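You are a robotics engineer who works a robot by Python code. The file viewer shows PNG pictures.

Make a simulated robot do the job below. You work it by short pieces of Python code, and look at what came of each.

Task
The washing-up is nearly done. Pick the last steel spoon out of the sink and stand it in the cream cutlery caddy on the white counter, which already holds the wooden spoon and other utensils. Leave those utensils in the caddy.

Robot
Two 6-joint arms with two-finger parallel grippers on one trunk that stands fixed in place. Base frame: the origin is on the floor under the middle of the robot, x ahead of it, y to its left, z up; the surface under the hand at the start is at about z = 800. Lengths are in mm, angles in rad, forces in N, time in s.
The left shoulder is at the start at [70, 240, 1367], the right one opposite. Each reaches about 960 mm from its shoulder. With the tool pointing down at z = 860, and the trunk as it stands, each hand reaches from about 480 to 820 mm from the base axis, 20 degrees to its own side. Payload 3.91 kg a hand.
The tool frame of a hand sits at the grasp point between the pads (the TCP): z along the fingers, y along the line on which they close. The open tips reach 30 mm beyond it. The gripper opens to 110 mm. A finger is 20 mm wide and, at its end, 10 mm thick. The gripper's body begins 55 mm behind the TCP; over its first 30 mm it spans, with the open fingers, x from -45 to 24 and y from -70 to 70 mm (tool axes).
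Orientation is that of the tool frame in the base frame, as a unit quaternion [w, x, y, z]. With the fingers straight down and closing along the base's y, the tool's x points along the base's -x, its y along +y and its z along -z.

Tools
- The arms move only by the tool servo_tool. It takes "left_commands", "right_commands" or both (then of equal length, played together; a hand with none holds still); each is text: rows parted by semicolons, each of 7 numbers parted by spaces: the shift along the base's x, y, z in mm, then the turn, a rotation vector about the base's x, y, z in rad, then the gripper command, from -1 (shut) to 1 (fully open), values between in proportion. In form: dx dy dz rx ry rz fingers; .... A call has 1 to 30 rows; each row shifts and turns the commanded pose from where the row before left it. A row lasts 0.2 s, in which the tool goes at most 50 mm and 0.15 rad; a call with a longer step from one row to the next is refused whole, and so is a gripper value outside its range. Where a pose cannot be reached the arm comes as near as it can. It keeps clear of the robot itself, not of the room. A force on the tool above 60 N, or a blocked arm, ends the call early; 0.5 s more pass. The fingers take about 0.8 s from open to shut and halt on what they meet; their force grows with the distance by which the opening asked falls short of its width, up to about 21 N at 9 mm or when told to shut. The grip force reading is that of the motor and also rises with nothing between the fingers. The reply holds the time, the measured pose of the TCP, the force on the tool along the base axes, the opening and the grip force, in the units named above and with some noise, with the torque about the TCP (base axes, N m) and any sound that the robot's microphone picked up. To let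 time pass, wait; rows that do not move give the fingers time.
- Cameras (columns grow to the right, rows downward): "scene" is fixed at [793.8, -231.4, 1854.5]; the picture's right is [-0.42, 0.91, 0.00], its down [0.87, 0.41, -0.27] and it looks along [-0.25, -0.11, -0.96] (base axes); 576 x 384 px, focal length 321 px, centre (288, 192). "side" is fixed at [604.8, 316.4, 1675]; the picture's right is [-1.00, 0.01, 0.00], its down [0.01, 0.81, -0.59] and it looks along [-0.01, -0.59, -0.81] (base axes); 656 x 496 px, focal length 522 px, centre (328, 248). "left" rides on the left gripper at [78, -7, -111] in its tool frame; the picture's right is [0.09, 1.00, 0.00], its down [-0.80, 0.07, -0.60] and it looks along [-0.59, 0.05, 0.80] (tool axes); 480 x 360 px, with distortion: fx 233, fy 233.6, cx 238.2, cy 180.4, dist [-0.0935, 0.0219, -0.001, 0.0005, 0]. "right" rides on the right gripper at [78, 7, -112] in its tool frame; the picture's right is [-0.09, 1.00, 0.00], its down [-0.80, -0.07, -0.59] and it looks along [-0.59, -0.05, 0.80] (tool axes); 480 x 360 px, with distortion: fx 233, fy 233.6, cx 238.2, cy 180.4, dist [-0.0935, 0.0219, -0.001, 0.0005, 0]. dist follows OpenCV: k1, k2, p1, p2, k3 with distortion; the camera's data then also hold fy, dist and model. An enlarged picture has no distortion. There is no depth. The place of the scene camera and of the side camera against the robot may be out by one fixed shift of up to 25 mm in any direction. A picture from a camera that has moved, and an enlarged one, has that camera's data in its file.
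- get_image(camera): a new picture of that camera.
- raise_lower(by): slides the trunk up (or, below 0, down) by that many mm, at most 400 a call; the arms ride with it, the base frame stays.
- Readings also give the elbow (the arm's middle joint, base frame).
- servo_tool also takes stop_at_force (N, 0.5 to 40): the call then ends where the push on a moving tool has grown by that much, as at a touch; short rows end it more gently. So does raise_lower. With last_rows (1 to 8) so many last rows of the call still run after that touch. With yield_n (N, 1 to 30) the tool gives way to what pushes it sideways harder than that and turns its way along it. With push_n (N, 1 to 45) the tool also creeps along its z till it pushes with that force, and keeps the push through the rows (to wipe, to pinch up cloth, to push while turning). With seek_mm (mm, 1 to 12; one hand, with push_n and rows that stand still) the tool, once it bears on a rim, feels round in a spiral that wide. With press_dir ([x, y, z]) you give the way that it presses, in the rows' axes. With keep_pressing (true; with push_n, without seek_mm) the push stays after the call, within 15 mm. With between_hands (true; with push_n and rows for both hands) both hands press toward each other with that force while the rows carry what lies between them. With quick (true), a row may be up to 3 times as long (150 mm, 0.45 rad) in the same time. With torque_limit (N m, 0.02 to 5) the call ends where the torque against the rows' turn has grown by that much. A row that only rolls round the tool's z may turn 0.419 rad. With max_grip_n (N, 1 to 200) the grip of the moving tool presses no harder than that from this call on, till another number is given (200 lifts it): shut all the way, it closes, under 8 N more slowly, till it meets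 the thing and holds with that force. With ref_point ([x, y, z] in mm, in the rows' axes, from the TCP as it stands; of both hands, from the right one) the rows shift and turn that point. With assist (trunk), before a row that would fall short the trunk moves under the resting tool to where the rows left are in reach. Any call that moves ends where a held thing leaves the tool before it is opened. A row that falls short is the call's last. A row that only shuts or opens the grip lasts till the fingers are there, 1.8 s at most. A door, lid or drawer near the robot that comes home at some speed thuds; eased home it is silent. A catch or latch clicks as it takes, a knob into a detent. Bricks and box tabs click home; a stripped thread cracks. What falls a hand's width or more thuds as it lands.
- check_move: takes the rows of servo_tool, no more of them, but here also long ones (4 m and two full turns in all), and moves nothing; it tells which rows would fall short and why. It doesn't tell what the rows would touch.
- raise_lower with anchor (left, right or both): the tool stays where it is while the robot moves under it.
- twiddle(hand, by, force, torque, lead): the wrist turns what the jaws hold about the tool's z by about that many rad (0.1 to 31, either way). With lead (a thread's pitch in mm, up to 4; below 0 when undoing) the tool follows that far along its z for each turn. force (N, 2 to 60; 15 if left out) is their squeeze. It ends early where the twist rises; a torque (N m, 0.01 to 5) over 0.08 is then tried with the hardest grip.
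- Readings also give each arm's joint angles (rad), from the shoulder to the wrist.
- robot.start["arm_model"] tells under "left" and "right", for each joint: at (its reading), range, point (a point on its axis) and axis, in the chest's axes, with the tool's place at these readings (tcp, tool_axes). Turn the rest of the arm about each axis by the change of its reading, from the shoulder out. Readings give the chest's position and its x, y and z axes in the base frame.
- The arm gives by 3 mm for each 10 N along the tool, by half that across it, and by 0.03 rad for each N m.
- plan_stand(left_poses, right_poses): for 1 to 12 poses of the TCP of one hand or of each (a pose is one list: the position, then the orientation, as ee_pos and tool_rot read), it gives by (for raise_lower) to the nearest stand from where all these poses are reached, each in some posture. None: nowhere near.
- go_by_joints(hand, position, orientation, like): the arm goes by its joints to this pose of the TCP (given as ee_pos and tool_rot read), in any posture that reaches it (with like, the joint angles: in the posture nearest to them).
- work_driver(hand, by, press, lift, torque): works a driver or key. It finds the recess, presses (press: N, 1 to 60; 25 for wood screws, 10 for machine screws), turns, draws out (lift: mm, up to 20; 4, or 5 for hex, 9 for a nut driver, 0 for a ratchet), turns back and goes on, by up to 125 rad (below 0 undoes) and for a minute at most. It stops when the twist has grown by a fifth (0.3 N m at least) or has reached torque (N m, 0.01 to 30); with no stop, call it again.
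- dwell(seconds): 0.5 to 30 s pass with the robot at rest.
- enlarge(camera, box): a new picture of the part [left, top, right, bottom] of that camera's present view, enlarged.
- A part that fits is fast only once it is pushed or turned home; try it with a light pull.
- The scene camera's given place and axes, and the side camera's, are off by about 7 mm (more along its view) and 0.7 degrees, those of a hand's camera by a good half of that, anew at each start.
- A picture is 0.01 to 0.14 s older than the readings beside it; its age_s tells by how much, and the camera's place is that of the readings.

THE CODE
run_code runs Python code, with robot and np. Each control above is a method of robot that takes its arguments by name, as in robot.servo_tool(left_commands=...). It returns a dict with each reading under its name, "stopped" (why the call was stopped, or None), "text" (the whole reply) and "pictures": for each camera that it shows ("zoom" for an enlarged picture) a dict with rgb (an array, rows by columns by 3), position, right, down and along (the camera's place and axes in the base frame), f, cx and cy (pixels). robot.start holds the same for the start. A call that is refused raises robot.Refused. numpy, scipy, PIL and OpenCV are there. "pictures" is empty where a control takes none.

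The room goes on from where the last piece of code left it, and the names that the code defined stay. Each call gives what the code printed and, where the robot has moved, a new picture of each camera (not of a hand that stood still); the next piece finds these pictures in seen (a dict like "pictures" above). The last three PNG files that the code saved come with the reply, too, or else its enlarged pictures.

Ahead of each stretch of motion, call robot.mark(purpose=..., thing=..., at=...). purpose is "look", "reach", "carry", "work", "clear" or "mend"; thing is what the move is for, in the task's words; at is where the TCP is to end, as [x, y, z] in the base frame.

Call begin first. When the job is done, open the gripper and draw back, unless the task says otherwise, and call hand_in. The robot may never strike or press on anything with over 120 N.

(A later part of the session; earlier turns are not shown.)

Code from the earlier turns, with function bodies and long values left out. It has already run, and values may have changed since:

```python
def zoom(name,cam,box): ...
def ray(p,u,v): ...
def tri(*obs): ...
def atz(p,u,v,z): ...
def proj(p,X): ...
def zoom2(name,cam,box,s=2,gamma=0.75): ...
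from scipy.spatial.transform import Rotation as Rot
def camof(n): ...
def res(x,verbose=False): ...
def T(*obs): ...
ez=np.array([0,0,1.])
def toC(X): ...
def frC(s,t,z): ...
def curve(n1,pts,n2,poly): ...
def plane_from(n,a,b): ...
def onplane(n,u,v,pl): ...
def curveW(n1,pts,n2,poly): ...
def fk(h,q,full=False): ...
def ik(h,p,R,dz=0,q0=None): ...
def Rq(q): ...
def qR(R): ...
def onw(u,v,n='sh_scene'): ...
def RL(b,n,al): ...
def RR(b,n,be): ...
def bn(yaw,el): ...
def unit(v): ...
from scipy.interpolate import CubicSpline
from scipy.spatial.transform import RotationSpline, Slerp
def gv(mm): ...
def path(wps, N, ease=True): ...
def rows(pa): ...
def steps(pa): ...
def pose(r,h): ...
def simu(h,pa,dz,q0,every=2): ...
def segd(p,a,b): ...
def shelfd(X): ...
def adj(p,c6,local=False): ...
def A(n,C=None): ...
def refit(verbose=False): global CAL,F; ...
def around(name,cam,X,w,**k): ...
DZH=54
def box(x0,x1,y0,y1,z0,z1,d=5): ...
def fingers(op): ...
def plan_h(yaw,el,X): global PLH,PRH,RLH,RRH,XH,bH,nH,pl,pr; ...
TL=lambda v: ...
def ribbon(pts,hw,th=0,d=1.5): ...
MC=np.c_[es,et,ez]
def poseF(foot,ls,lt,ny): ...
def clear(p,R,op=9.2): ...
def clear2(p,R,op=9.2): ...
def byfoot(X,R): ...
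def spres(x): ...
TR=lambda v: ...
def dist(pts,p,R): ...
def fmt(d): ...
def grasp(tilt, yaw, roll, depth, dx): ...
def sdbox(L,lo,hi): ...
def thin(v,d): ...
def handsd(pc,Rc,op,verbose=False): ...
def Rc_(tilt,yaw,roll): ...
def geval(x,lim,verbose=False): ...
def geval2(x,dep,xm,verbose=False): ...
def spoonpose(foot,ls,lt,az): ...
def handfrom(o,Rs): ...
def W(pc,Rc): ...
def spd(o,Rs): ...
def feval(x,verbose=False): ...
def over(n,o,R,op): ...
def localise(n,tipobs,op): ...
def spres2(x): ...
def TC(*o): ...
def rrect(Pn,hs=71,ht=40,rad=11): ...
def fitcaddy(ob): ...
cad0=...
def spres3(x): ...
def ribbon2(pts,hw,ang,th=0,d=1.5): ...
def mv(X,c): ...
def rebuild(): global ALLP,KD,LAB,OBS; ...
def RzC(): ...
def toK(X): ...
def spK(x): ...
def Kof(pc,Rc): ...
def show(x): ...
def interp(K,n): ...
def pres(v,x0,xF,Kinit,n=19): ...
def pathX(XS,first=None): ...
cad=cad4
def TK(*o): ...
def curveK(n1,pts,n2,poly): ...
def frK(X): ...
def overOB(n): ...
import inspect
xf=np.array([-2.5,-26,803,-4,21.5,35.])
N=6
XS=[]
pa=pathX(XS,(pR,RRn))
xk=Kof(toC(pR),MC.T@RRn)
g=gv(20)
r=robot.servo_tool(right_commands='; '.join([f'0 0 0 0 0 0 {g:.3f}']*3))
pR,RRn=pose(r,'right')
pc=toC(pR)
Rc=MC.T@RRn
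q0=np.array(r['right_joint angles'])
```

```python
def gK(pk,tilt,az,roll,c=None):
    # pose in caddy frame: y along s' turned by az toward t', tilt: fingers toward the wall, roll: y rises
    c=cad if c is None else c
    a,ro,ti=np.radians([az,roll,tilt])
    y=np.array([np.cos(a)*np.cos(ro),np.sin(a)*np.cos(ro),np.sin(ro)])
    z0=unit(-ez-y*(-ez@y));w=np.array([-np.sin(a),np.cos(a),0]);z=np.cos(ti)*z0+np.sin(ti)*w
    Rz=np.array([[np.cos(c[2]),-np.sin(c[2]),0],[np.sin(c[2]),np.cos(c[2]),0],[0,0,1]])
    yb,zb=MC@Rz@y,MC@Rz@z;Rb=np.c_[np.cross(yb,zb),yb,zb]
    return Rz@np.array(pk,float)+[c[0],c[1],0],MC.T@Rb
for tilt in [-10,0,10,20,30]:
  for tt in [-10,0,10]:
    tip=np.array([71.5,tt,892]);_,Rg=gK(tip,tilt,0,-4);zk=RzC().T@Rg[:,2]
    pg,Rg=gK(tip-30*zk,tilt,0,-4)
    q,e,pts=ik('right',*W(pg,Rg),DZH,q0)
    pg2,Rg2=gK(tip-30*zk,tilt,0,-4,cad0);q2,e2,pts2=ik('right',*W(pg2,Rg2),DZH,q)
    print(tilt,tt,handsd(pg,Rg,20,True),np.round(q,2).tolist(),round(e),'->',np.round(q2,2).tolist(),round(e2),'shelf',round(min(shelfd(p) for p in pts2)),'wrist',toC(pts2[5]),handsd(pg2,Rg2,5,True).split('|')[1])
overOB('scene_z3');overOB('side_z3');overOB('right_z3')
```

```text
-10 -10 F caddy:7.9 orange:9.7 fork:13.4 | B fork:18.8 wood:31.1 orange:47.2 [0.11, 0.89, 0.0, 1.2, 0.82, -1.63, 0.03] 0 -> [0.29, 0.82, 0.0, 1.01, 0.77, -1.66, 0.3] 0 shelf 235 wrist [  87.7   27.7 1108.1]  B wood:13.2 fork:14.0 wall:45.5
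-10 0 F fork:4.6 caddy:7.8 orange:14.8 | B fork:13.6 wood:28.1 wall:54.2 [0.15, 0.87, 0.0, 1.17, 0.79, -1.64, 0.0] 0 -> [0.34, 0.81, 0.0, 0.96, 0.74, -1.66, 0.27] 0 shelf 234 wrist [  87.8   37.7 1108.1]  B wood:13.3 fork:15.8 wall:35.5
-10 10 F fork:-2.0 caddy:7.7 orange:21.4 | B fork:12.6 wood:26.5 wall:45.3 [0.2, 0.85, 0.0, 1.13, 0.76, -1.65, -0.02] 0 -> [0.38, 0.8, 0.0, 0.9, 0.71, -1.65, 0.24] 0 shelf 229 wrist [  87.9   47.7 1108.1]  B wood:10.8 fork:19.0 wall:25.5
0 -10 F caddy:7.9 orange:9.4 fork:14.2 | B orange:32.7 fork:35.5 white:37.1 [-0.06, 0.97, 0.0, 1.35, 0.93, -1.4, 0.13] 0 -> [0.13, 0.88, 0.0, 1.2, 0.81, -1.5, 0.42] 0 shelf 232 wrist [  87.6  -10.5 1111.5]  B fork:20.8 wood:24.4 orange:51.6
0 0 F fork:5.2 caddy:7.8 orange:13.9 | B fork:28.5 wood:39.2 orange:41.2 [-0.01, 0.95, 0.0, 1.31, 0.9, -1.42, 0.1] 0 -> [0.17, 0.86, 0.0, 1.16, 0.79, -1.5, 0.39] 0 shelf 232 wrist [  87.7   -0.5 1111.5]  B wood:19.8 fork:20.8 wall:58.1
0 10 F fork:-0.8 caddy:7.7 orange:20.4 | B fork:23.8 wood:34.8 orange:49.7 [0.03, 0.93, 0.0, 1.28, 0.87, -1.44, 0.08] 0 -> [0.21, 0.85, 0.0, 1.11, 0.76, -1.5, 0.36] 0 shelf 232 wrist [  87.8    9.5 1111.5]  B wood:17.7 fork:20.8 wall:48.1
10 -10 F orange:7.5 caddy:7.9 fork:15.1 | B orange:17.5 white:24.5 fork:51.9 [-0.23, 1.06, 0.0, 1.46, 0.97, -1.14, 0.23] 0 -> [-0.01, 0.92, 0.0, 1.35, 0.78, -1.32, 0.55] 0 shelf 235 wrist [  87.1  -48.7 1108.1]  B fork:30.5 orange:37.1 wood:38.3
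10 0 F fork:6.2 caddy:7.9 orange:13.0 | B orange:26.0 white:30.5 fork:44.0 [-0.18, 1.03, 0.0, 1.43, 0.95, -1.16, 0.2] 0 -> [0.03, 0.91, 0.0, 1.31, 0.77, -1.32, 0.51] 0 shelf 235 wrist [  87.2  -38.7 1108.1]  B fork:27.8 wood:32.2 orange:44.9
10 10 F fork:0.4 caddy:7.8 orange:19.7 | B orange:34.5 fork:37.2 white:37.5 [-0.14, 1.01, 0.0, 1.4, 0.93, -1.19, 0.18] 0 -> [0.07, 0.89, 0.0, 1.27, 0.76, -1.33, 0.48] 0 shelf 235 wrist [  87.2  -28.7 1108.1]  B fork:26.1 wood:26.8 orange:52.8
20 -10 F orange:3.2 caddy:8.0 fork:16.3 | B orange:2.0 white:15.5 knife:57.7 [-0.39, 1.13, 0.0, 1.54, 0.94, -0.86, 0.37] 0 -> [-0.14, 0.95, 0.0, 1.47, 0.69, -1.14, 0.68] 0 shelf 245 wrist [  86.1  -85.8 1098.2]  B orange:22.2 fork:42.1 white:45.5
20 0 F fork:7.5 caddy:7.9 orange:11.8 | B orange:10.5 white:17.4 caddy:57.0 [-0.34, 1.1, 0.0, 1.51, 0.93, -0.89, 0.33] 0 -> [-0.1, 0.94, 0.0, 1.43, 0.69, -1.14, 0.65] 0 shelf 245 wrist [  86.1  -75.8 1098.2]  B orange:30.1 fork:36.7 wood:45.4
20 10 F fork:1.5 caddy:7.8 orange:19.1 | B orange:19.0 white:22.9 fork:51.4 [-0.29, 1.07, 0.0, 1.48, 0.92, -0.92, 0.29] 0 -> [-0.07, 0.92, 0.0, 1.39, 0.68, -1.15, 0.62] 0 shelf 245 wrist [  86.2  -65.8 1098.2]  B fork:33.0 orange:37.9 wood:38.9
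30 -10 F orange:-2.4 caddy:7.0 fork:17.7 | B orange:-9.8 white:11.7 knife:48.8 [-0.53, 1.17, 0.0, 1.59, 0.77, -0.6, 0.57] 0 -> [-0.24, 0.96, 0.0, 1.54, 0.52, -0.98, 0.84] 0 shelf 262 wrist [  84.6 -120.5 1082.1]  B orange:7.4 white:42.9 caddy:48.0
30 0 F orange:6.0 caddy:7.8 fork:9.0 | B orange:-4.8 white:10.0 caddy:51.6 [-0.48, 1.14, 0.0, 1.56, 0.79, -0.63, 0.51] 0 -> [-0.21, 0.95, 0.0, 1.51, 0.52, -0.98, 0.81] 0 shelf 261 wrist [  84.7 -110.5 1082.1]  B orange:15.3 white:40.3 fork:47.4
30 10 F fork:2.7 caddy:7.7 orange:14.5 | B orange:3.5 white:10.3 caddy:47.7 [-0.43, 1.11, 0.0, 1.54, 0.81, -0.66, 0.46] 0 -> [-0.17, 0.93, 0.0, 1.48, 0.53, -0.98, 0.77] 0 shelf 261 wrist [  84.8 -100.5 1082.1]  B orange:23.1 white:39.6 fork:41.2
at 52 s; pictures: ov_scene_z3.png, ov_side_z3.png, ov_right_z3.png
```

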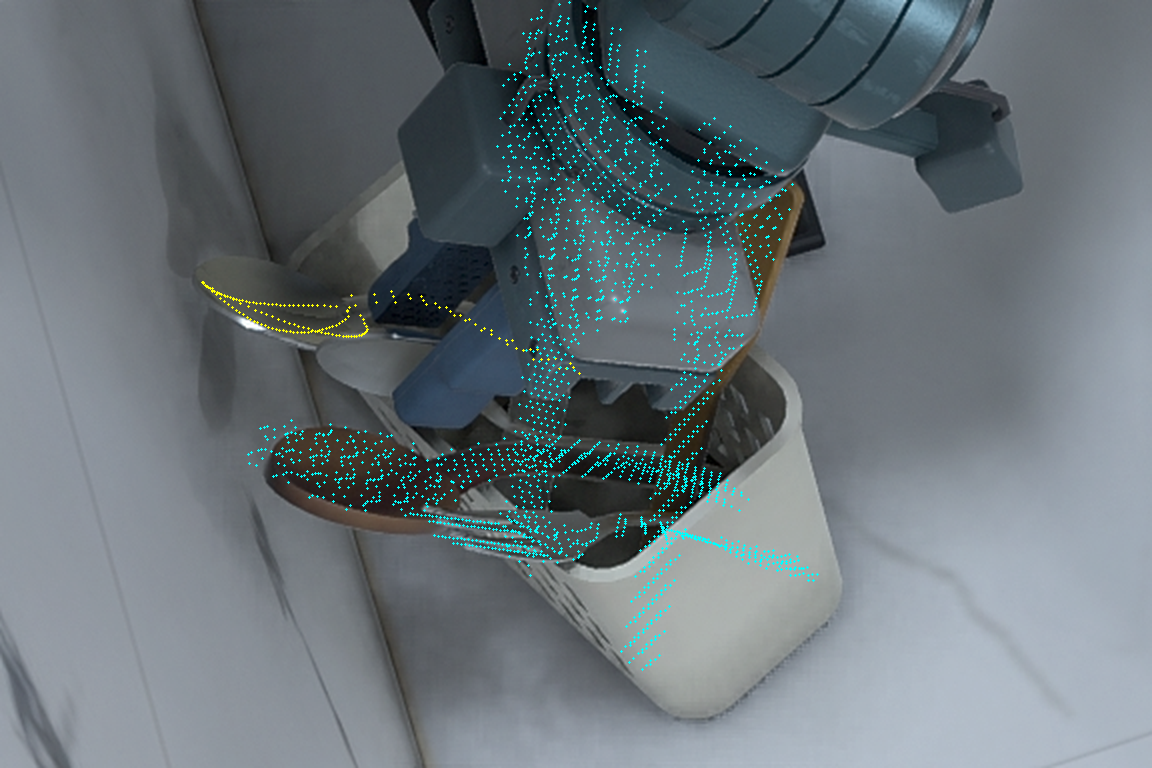

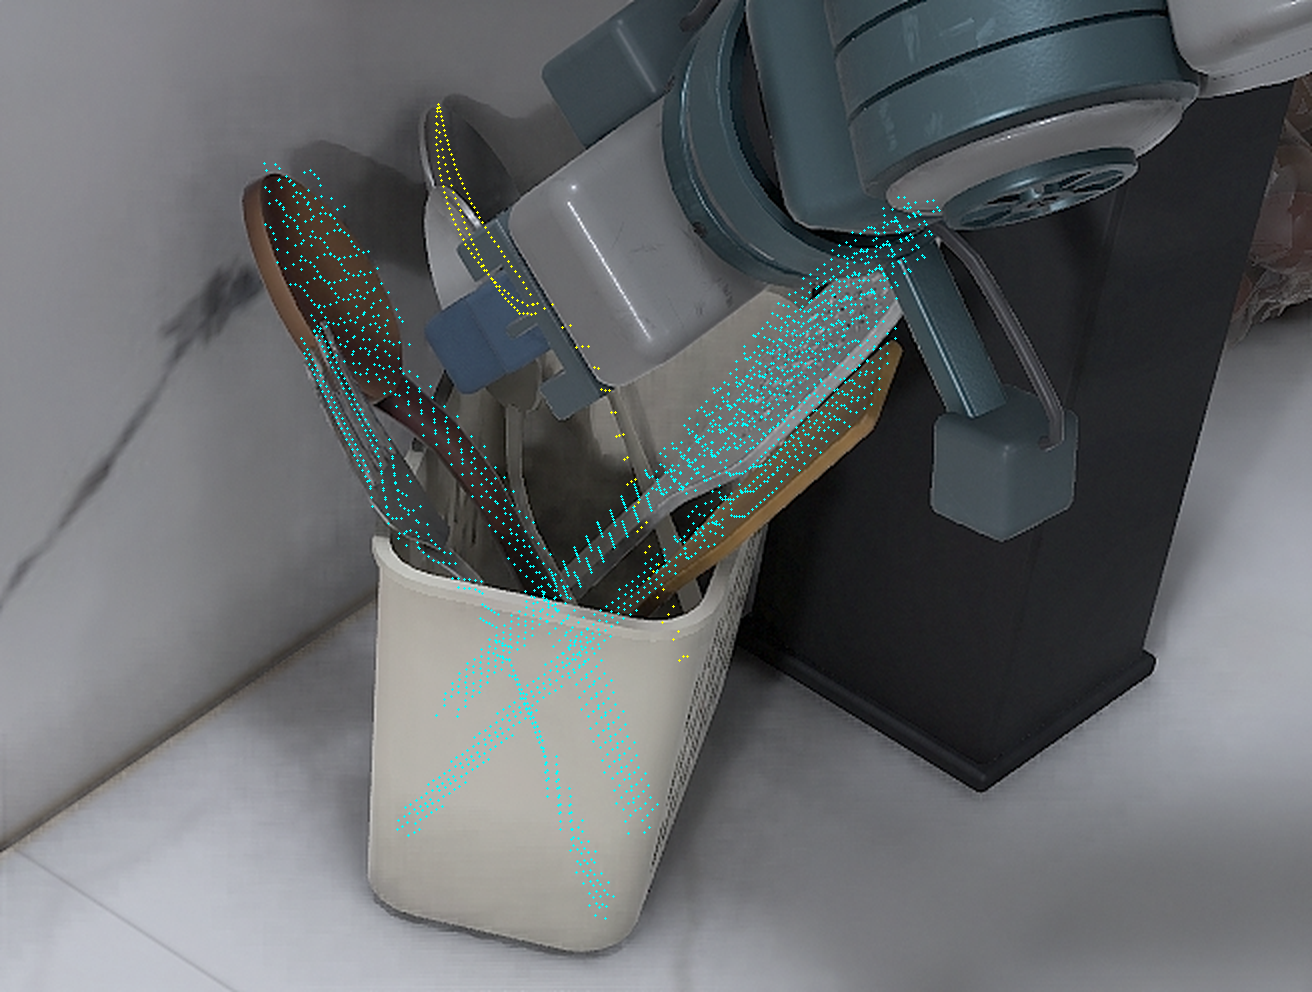

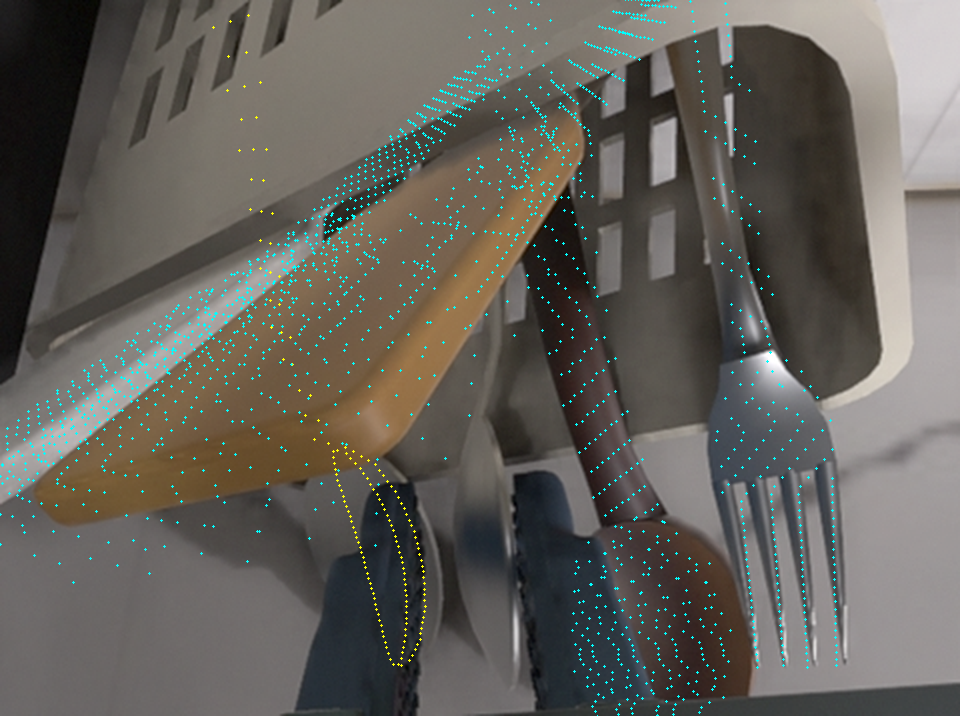

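```python
dmid=unit(-Rc[:,2]+np.array([0,0,1.]))
TILT,TT,ROLL=5,-7,-4
def gtip(tip,c=None,tilt=TILT,az=0,roll=ROLL):
    _,Rg=gK(tip,tilt,az,roll,[0,0,0]);return gK(np.array(tip,float)-30*Rg[:,2],tilt,az,roll,c)
ph,Rh=gtip([71.5,TT,932])
def slerpC(Ra,Rb,u): return MC.T@Slerp([0,1],Rot.from_matrix([MC@Ra,MC@Rb]))(u).as_matrix()
print(toK(pc),toK(ph))
wp=[(pc,Rc),(pc+dmid*15,Rc),(pc+dmid*32,slerpC(Rc,Rh,0.03)),(frK([20,0,995]),slerpC(Rc,Rh,0.3)),(frK([56,-8,990]),slerpC(Rc,Rh,0.8)),(ph,Rh)]
wps=[(*W(a,b),20) for a,b in wp]
# own timing: slow while sliding off the spoon, then quicker
Pp=np.array([w[0] for w in wps]);Rr=Rot.from_matrix(np.array([w[1] for w in wps]))
tk=np.array([0,3.6,6.2,9.2,12.8,17.])
cs=CubicSpline(tk,Pp,bc_type='clamped');tt=np.arange(0,18.)
from scipy.interpolate import PchipInterpolator
uu=PchipInterpolator(tk,[0,0,0.03,0.3,0.8,1])(tt)
pa=(cs(tt),Slerp([0,1],Rr[[0,5]])(np.clip(uu,0,1)),np.full(len(tt),20.))
print(steps(pa))
qq=q0
for p_,R_ in zip(pa[0],pa[1].as_matrix()):
    qq,e,pts=ik('right',p_,R_,DZH,qq)
    print(toK(toC(p_)),toK(toC(p_+30*R_[:,2])),handsd(toC(p_),MC.T@R_,20,True),np.round(qq,2).tolist(),round(e),round(min(shelfd(p) for p in pts)))
print(robot.check_move(right_commands=rows(pa))['text'])
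```

```text
[  2.4  13.7 949.9] [ 73.6  -9.6 961.8]
(np.float64(11.5), np.float64(0.128))
[  2.4  13.7 949.9] [-10.9  28.9 927.7] F wood:6.3 caddy:12.2 steel:14.1 | B white:16.4 orange:23.0 knife:34.9 [-0.36, 1.09, 0.0, 1.51, 0.32, -0.89, 1.17] 0 253
[  2.8  13.3 951.3] [-10.6  28.5 929.2] F wood:6.4 caddy:13.6 steel:15.3 | B white:17.6 orange:24.1 knife:35.0 [-0.37, 1.1, 0.0, 1.52, 0.32, -0.89, 1.18] 0 252
[  3.7  12.2 955.1] [ -9.6  27.4 932.9] F wood:7.6 caddy:17.4 steel:18.3 | B white:20.9 orange:26.5 knife:35.3 [-0.38, 1.11, 0.0, 1.53, 0.32, -0.89, 1.19] 0 248
[  5.1  10.7 960.4] [ -8.3  25.9 938.2] F wood:11.3 steel:22.5 caddy:22.8 | B white:25.6 orange:28.6 knife:35.7 [-0.4, 1.13, 0.0, 1.55, 0.33, -0.9, 1.22] 0 243
[  6.6   8.9 966.3] [ -6.7  24.1 944.1] F wood:16.5 steel:27.6 caddy:28.9 | B white:31.2 orange:31.9 knife:36.1 [-0.42, 1.16, 0.0, 1.57, 0.34, -0.9, 1.24] 0 238
[  8.1   7.1 972.4] [ -5.1  22.2 950.1] F wood:21.8 steel:33.0 caddy:35.2 | B knife:36.4 orange:36.5 white:37.4 [-0.44, 1.19, 0.0, 1.59, 0.36, -0.9, 1.27] 0 231
[  9.7   5.3 978.5] [ -3.3  20.3 956. ] F wood:26.9 steel:38.3 fork:38.5 | B knife:36.6 orange:42.1 white:44.2 [-0.47, 1.23, 0.0, 1.61, 0.39, -0.9, 1.29] 0 221
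[ 11.3   3.8 984.6] [ -1.2  18.4 961.6] F wood:32.0 fork:40.3 steel:43.4 | B knife:36.6 orange:49.0 white:51.7 [-0.51, 1.28, 0.0, 1.62, 0.44, -0.88, 1.29] 0 208
[ 13.9   2.2 990.1] [  2.6  16.1 966. ] F wood:36.6 fork:41.3 steel:48.3 | B knife:38.5 orange:57.1 white:60.5 [-0.55, 1.35, 0.0, 1.63, 0.56, -0.84, 1.24] 0 189
[ 18.7   0.4 994.4] [  8.8  13.2 969. ] F wood:40.9 fork:42.1 white:52.9 | B knife:43.3 orange:64.2 white:68.7 [-0.59, 1.42, 0.0, 1.63, 0.69, -0.8, 1.16] 0 171
[ 26.7  -1.8 996.7] [ 18.4   9.5 970.2] F fork:43.6 wood:44.8 white:51.5 | B knife:50.0 orange:69.6 white:75.5 [-0.61, 1.46, 0.0, 1.62, 0.84, -0.78, 1.03] 0 159
[ 37.1  -4.3 996.8] [ 30.6   5.  969. ] F fork:47.1 white:48.4 wood:49.3 | B knife:57.3 orange:74.2 white:80.6 [-0.53, 1.43, 0.0, 1.6, 0.99, -0.86, 0.79] 0 161
[ 48.   -6.6 994.2] [ 43.2   0.6 965.5] F orange:44.6 white:45.2 fork:49.8 | B knife:63.7 orange:76.1 white:82.3 [-0.42, 1.35, 0.0, 1.58, 1.07, -0.99, 0.58] 0 167
[ 57.8  -8.3 988.6] [ 53.9  -2.7 959.4] F orange:39.5 white:43.8 caddy:46.5 | B knife:68.1 orange:73.7 white:79.9 [-0.34, 1.28, 0.0, 1.56, 1.08, -1.09, 0.46] 0 169
[ 65.   -9.2 980.4] [ 61.9  -4.7 950.9] F orange:33.7 caddy:39.4 white:43.1 | B orange:68.0 knife:70.9 white:74.9 [-0.28, 1.22, 0.0, 1.54, 1.07, -1.17, 0.37] 0 176
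[ 69.9  -9.6 971.6] [ 67.4  -6.  941.9] F orange:28.3 caddy:31.8 white:42.8 | B orange:61.8 white:69.5 knife:73.0 [-0.23, 1.16, 0.0, 1.51, 1.06, -1.23, 0.3] 0 183
[ 72.7  -9.7 964.7] [ 70.5  -6.8 934.9] F orange:24.5 caddy:26.2 fork:42.4 | B orange:56.9 white:65.3 knife:74.6 [-0.19, 1.13, 0.0, 1.49, 1.05, -1.27, 0.25] 0 190
[ 73.6  -9.6 961.8] [ 71.5  -7.  932. ] F orange:23.2 caddy:24.1 fork:40.8 | B orange:55.0 white:63.7 fork:73.6 [-0.18, 1.11, 0.0, 1.48, 1.04, -1.29, 0.24] 0 192
every row is in reach
at 52 s; pictures: scene, side
```

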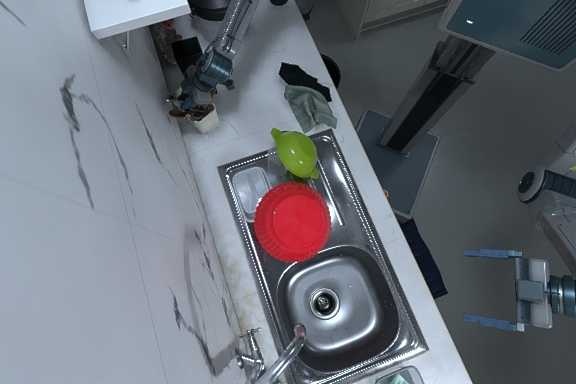

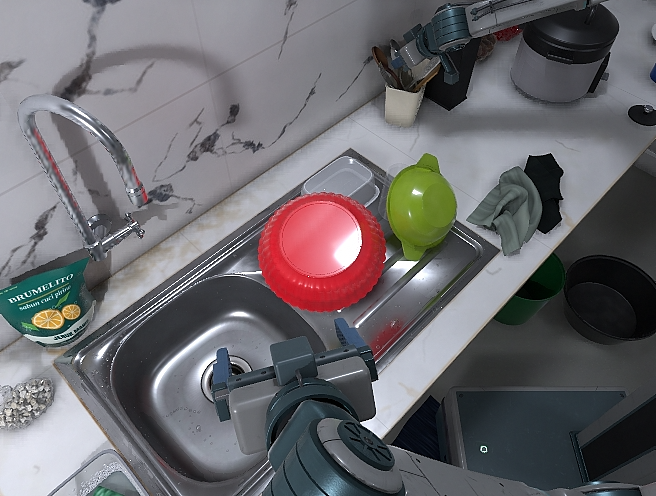

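```python
wp[3]=(frK([21,3,990]),wp[3][1]);wp[4]=(frK([57,-5,984]),wp[4][1])
Pp=np.array([frC(*w[0]) for w in wp]);cs=CubicSpline(tk,Pp,bc_type='clamped')
pa=(cs(tt),pa[1],pa[2])
qq=q0;qm=0;cl=99
for p_,R_ in zip(pa[0],pa[1].as_matrix()):
    qq,e,pts=ik('right',p_,R_,DZH,qq);qm=max(qm,qq[1]);cl=min(cl,*handsd(toC(p_),MC.T@R_,20))
print(qm,cl,steps(pa))
assert cl>5
robot.mark(purpose='mend',thing='cream cutlery caddy',at=[float(v) for v in pa[0][-1]])
r=robot.servo_tool(right_commands=rows(pa))
print(r['stopped']);print(r['text'])
pR,RRn=pose(r,'right');print(toK(toC(pR)))
zoom2('side_z4','side',[350,28,480,132],2)
zoom2('scene_z4','scene',[146,72,246,139],2)
zoom2('right_z4','right',[60,30,350,240],2)
```

```text
1.36500873346925 6.290831512526631 (np.float64(11.4), np.float64(0.128))
None
clock: 55.4
left_ee_pos: [642.9, 116.5, 1214.3]
left_tool_rot: [0.349, 0.54, 0.719, -0.265]
left_wrist_force: [-0.4, -0.5, -0.8]
left_ft_torque: [0.01, -0.02, -0.02]
left_opening: 109.4
left_grip_force: 0.0
left_joint angles: [0.62, 0.061, 0.0, 1.71, 0.969, -1.833, -0.801]
left_elbow: [323.3, 264.8, 1101.7]
right_ee_pos: [419.8, -672.9, 961.4]
right_tool_rot: [0.041, 0.15, 0.987, -0.038]
right_wrist_force: [0.6, -0.2, 0.1]
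right_ft_torque: [0.0, -0.01, 0.01]
right_opening: 19.9
right_grip_force: 0.2
right_joint angles: [-0.182, 1.115, 0.0, 1.478, 1.044, -1.271, 0.241]
right_elbow: [57.5, -610.5, 1242.2]
right joints allow a turn about the tool's z of: [2.618, -3.142]
trunk travel left (down, up): [-916.0, 24.0]
chest position: [4.4, -2.6, 1420.5]
chest axes: [[1.0, 0.0, -0.0025], [0.0, 1.0, 0.0016], [0.0025, -0.0016, 1.0]]
[ 74.9  -9.1 961.4]
at 55 s; pictures: scene, right, side, side_z4.png, scene_z4.png, right_z4.png
```

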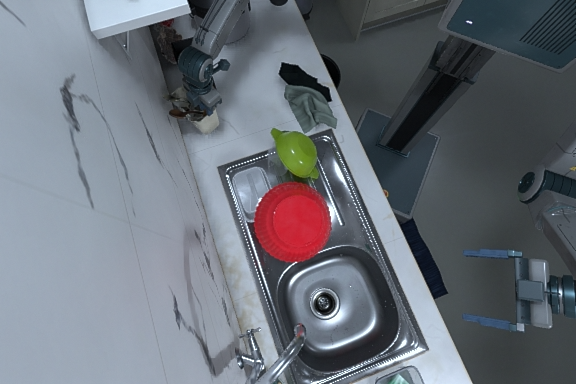

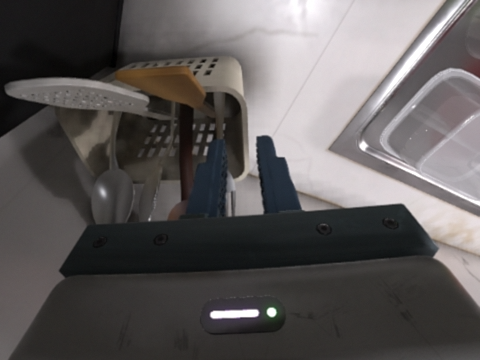

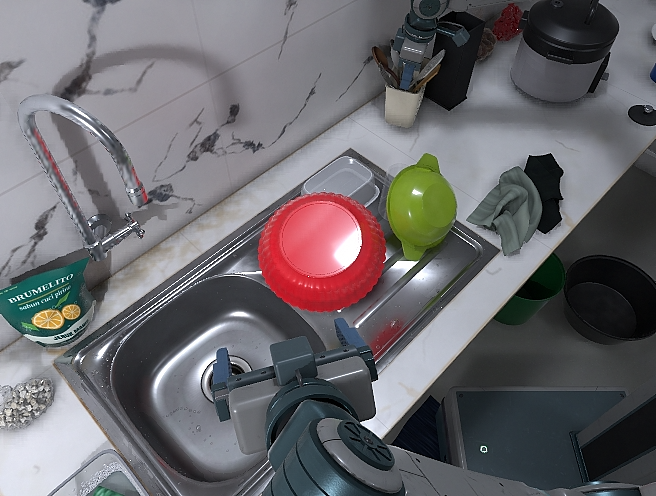

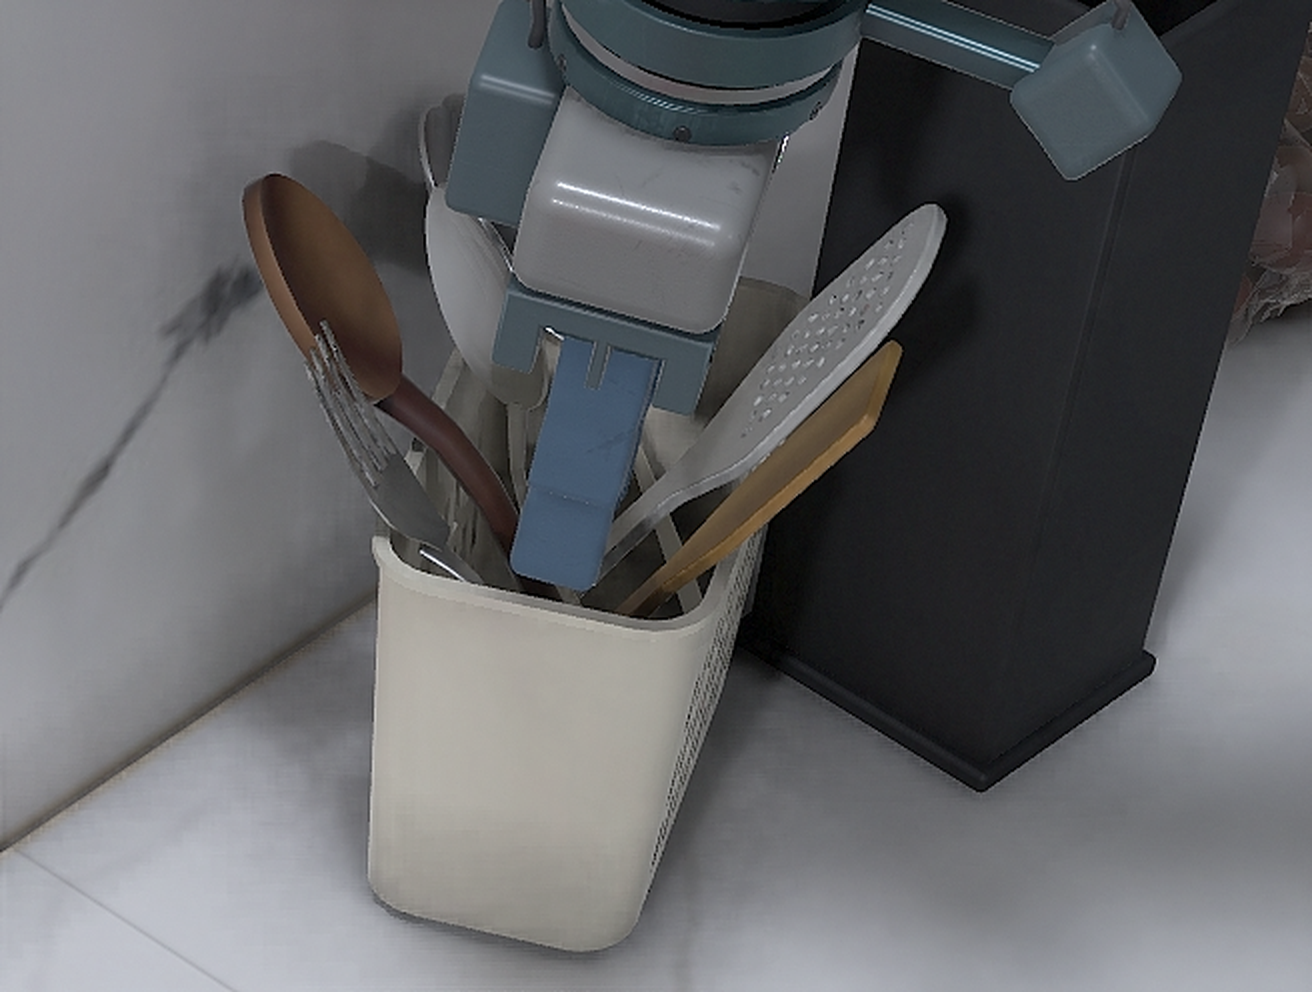

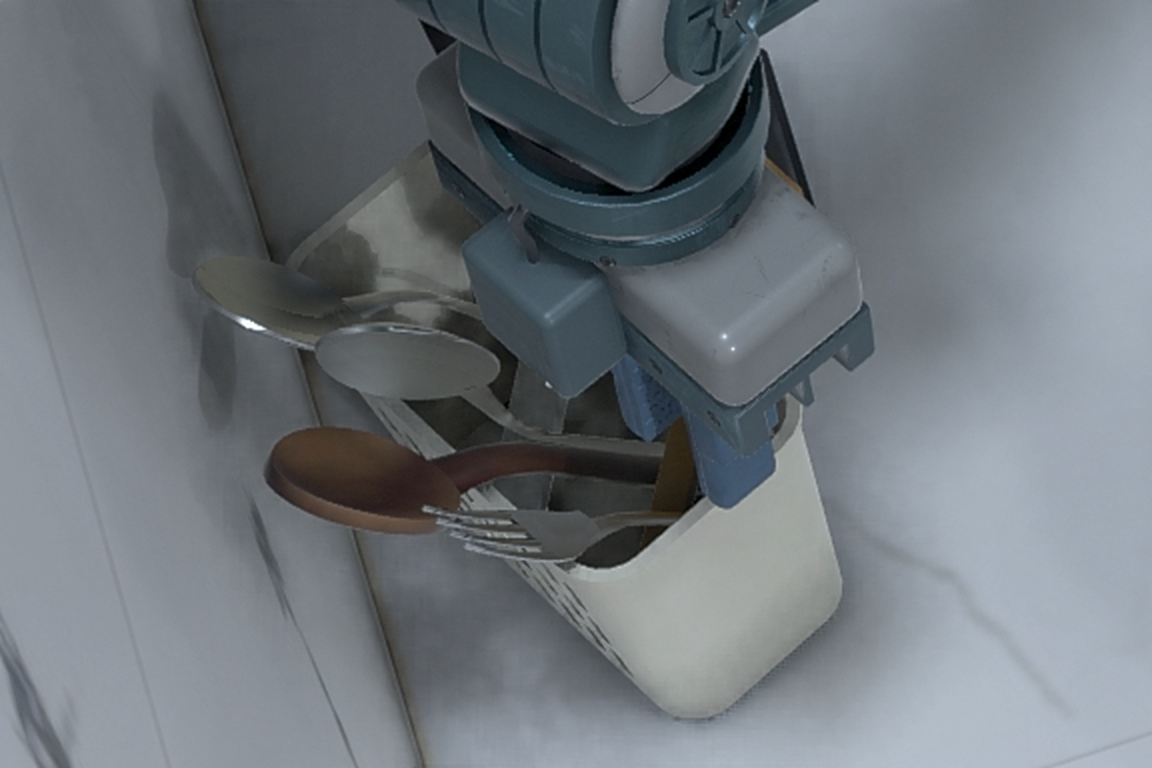

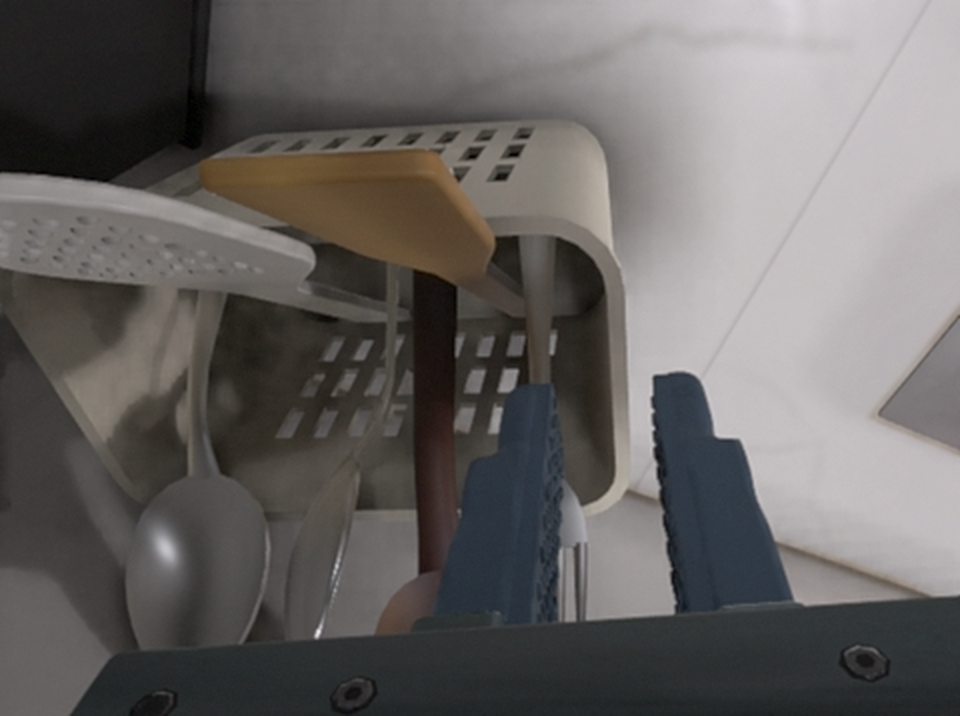

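```python
q=zoom2('right_z4b','right',[200,80,290,200],2)
print(q['rgb'].shape)
for u,v in [(607,310),(613,400),(615,470),(625,310),(629,400),(630,470)]:
    print((u,v),toK(toC(atz(A('right_z4'),u,v,910))))
for u,v in [(430,578),(520,597),(630,617),(425,588),(520,608),(630,629)]:
    print('side',(u,v),toK(toC(atz(A('side_z4'),u,v,910))))
for u,v in [(645,545),(695,502),(652,555),(700,515)]:
    print('scene',(u,v),toK(toC(atz(A('scene_z4'),u,v,910))))
for u,v in [(420,918),(560,947)]:
    print('side bottom',(u,v),toK(toC(atz(A('side_z4'),u,v,799))))
for u,v in [(730,707),(825,622)]:
    print('scene bottom',(u,v),toK(toC(atz(A('scene_z4'),u,v,799))))
print('tip',toK(toC(pR+30*RRn[:,2])),RzC().T@MC.T@RRn)
for y in [-10,10]:
    print([np.round(proj(A('right_z4'),pR+RRn@np.array([x,y,30.]))) for x in [10,-10]])
print('wood tip',TK(('side_z4',262,178),('scene_z4',268,462)),TC(('side_z4',262,178),('scene_z4',268,462)))
print('steel tip',TK(('side_z4',435,104),('scene_z4',194,272)),TC(('side_z4',435,104),('scene_z4',194,272)))
print('our tip',TK(('side_z4',438,186),('scene_z4',316,352)))
zoom2('side_z4b','side',[382,72,432,102],2)
```

```text
(716, 960, 3)
(607, 310) [ 72.3 -20.8 910. ]
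(613, 400) [ 71.8   3.6 910. ]
(615, 470) [ 70.7  26.1 910. ]
(625, 310) [ 76.4 -20.5 910. ]
(629, 400) [ 75.8   3.8 910. ]
(630, 470) [ 74.8  26.3 910. ]
side (430, 578) [ 71.5  26.  910. ]
side (520, 597) [ 72.    3.4 910. ]
side (630, 617) [ 71.4 -23.8 910. ]
side (425, 588) [ 75.6  26.3 910. ]
side (520, 608) [ 76.1   2.5 910. ]
side (630, 629) [ 75.9 -24.7 910. ]
scene (645, 545) [ 69.6  21.8 910. ]
scene (695, 502) [ 70.3   2.8 910. ]
scene (652, 555) [ 73.4  22.6 910. ]
scene (700, 515) [ 74.4   4.7 910. ]
side bottom (420, 918) [ 64.4  18.6 799. ]
side bottom (560, 947) [ 64.4 -19.1 799. ]
scene bottom (730, 707) [ 65.2  20.9 799. ]
scene bottom (825, 622) [ 66.2 -19.6 799. ]
tip [ 73.   -6.3 931.6] [[-0.   1.  -0.1]
 [-1.   0.   0.1]
 [-0.1 -0.1 -1. ]]
[array([561., 378.]), array([571., 458.])]
[array([655., 371.]), array([659., 451.])]
wood tip (array([ 15.3,  86.1, 973.1]), array([1.6, 1.6])) (array([ 36.4,  67.8, 973.1]), array([1.6, 1.6]))
steel tip (array([-56.1,  57.8, 955.1]), array([1.5, 1.5])) (array([-40.4,  69.6, 955.1]), array([1.5, 1.5]))
our tip (array([-11.6,  50.1, 959.6]), array([1.6, 1.6]))
at 55 s; pictures: right_z4b.png, side_z4b.png
```

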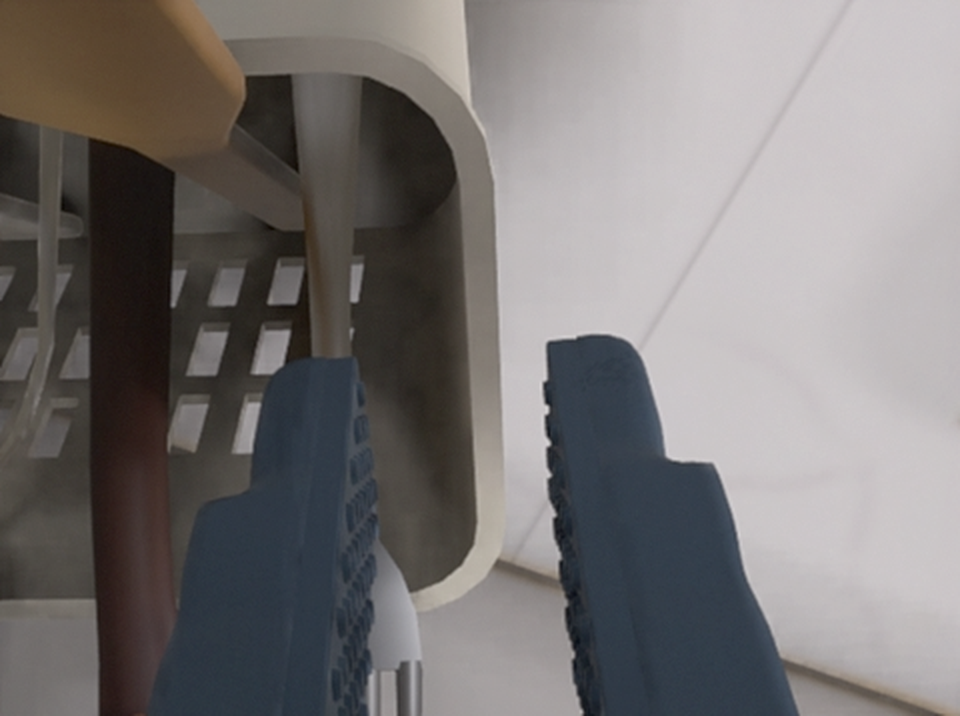

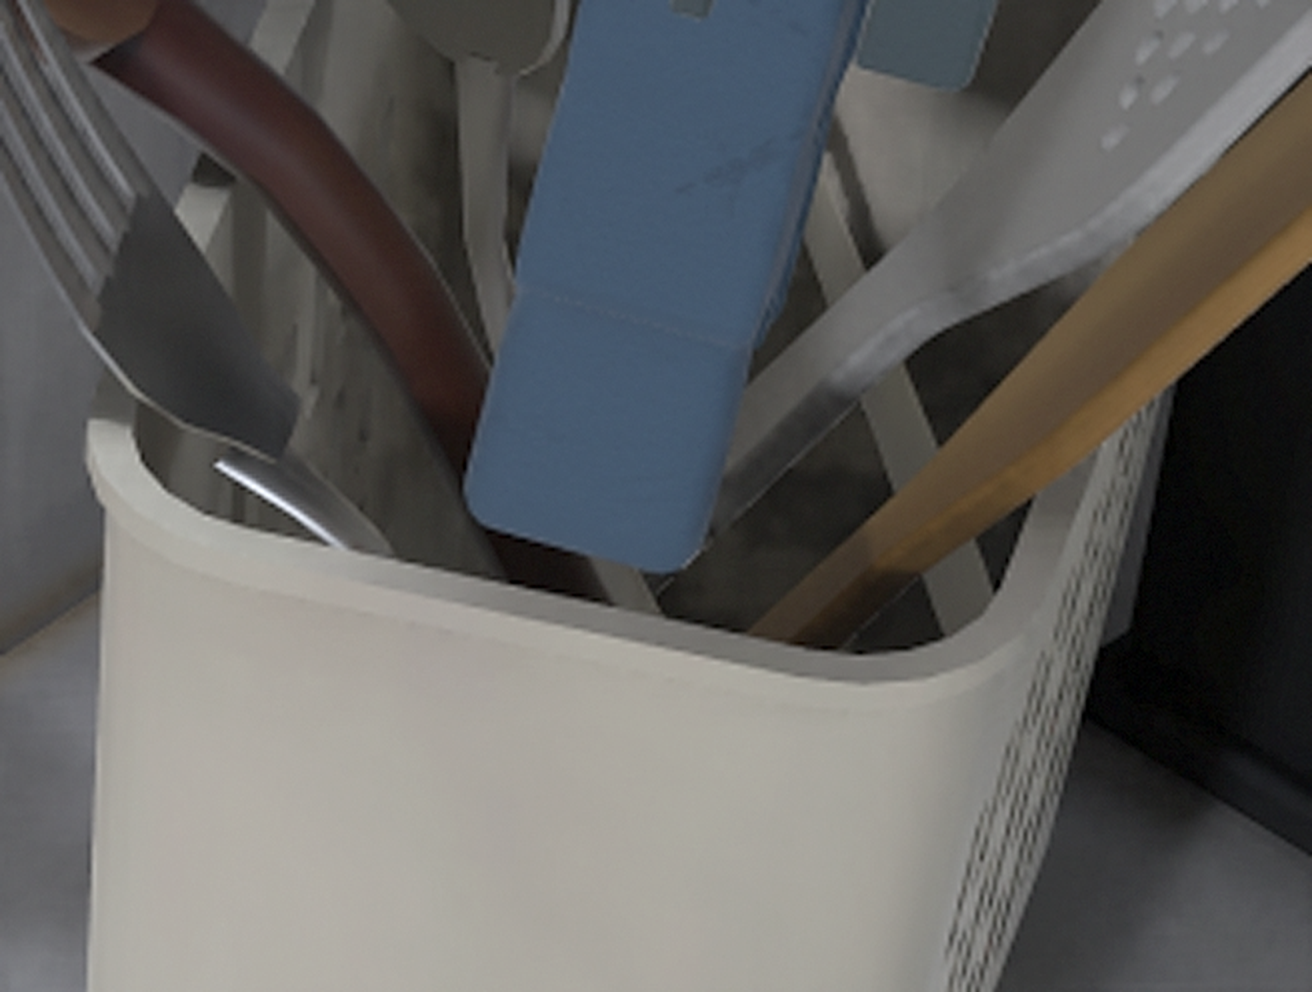

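```python
pg,Rg=gtip([72.2,-7,893],roll=-4.8,az=0.7,tilt=4)
print(handsd(pg,Rg,20,True))
pa=path([(pR,RRn,20),(*W(pg,Rg),20)],7)
print(steps(pa))
robot.mark(purpose='mend',thing='cream cutlery caddy',at=[float(v) for v in pa[0][-1]])
r=robot.servo_tool(right_commands=rows(pa),stop_at_force=4)
print(r['stopped'],r['right_wrist_force'])
pR,RRn=pose(r,'right');print('tip',toK(toC(pR+30*RRn[:,2])),np.degrees(Rot.from_matrix(RRn.T@MC@Rg).as_rotvec()))
zoom2('right_z5b','right',[200,80,290,200],2)
zoom2('side_z5','side',[350,28,480,132],2)
```

```text
F caddy:7.3 orange:10.9 fork:12.6 | B orange:29.8 white:35.5 fork:40.7
(np.float64(7.3), np.float64(0.006))
None [0.2, 0.1, 0.6]
tip [ 70.2  -6.5 894.4] [ 0.3 -0.   0. ]
at 58 s; pictures: scene, right, side, right_z5b.png, side_z5.png
```

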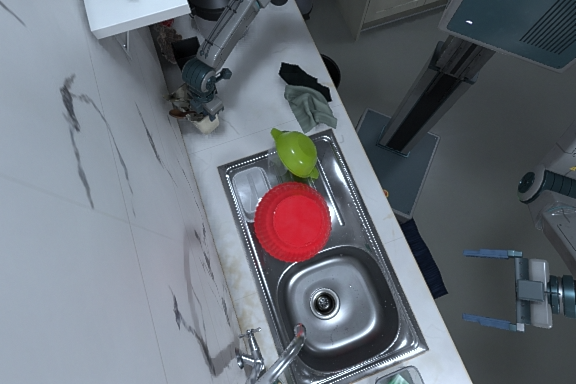

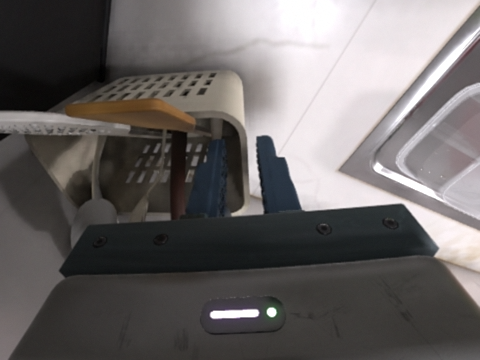

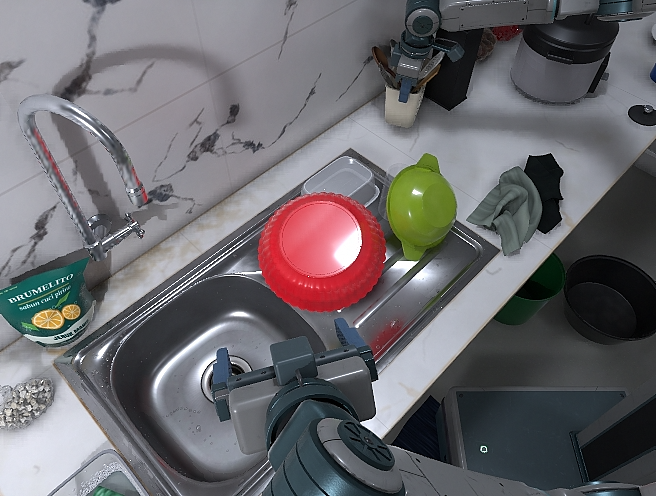

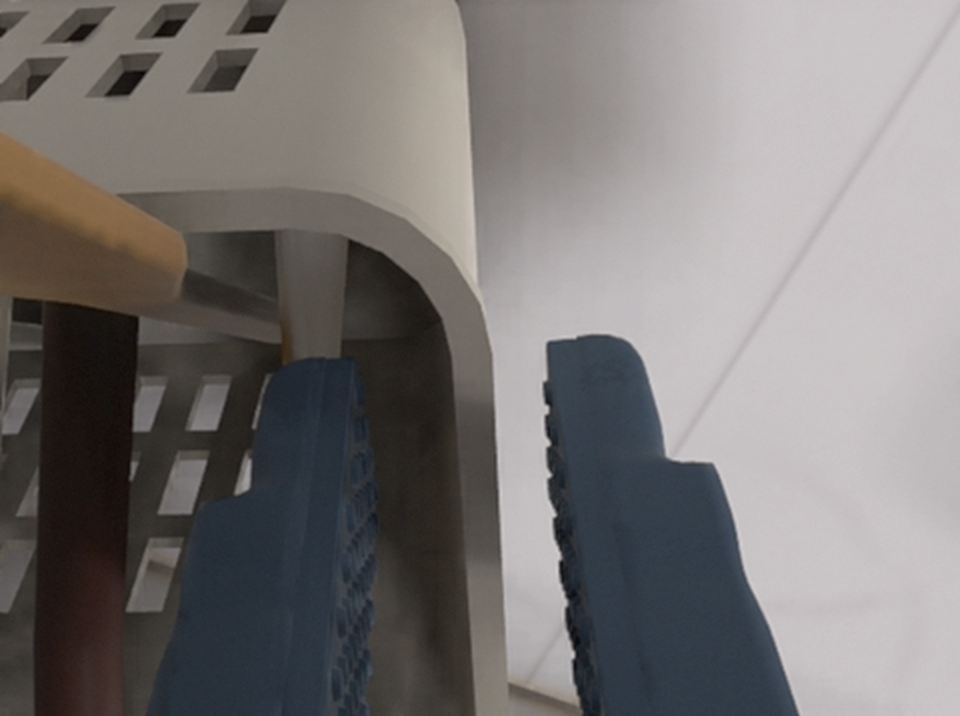

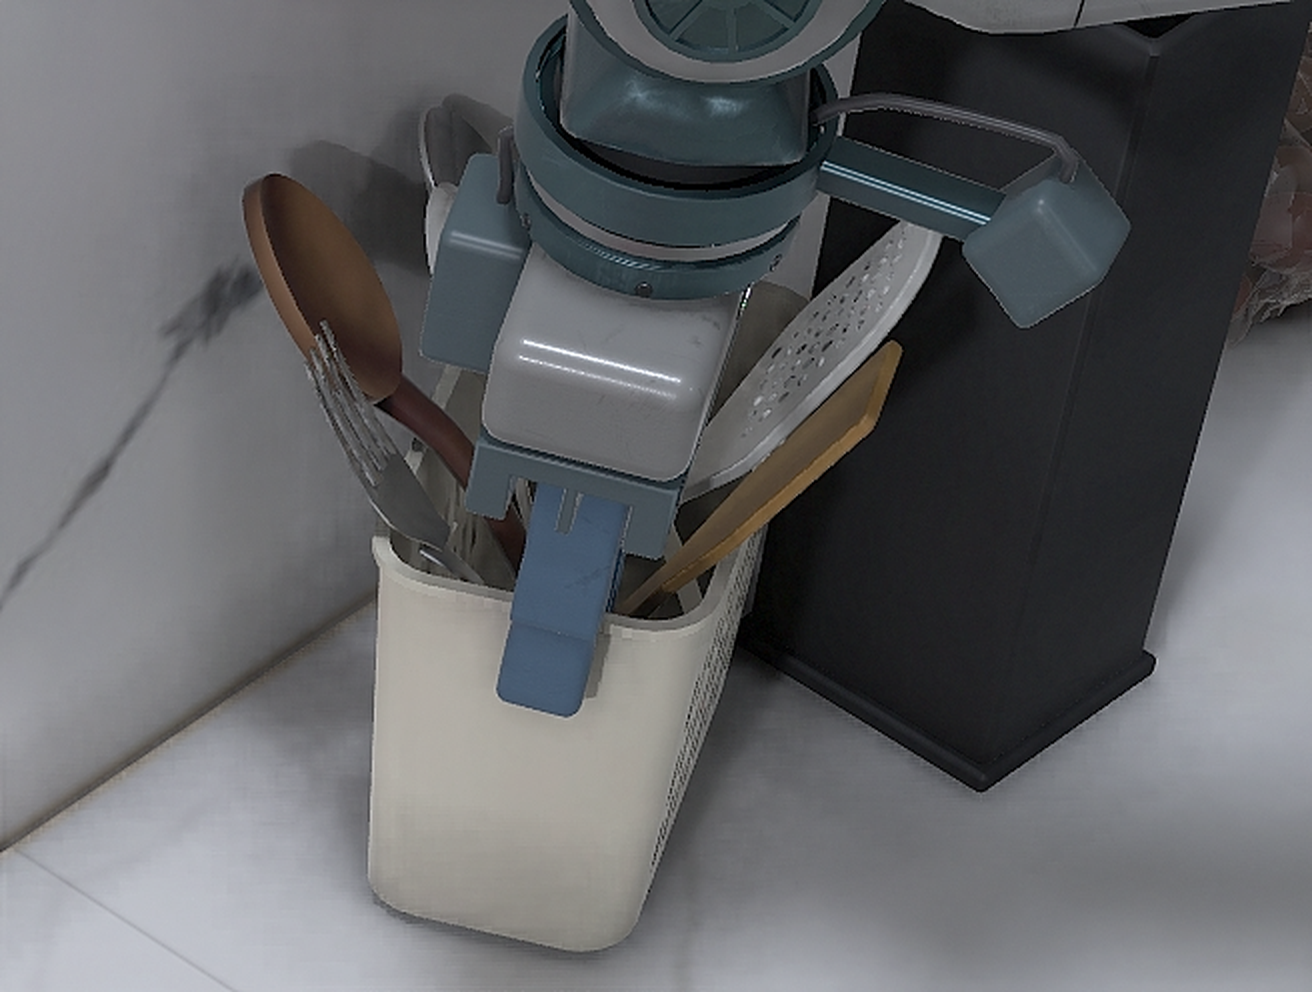

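```python
d=1.5*RRn[:,1]
r=robot.servo_tool(right_commands=f'{d[0]:.2f} {d[1]:.2f} 0 0 0 0 {gv(14):.3f}; 0 0 0 0 0 0 -1; 0 0 0 0 0 0 -1',max_grip_n=18)
print(r['stopped'],r['right_wrist_force'],r.get('right_mean force'),r['right_ft_torque'],r['right_opening'],r['right_grip_force'])
pR,RRn=pose(r,'right');print('tip',toK(toC(pR+30*RRn[:,2])))
zoom2('right_z6','right',[60,30,350,240],2)
zoom2('side_z6','side',[350,28,480,132],2)
zoom2('scene_z6','scene',[146,72,246,139],2)
```

```text
None [-0.3, 0.0, -0.5] [0.04, -0.36, 0.0] [0.01, -0.05, -0.05] 2.2 20.6
tip [ 71.6  -7.7 894.4]
at 61 s; pictures: scene, right, side, right_z6.png, side_z6.png, scene_z6.png
```

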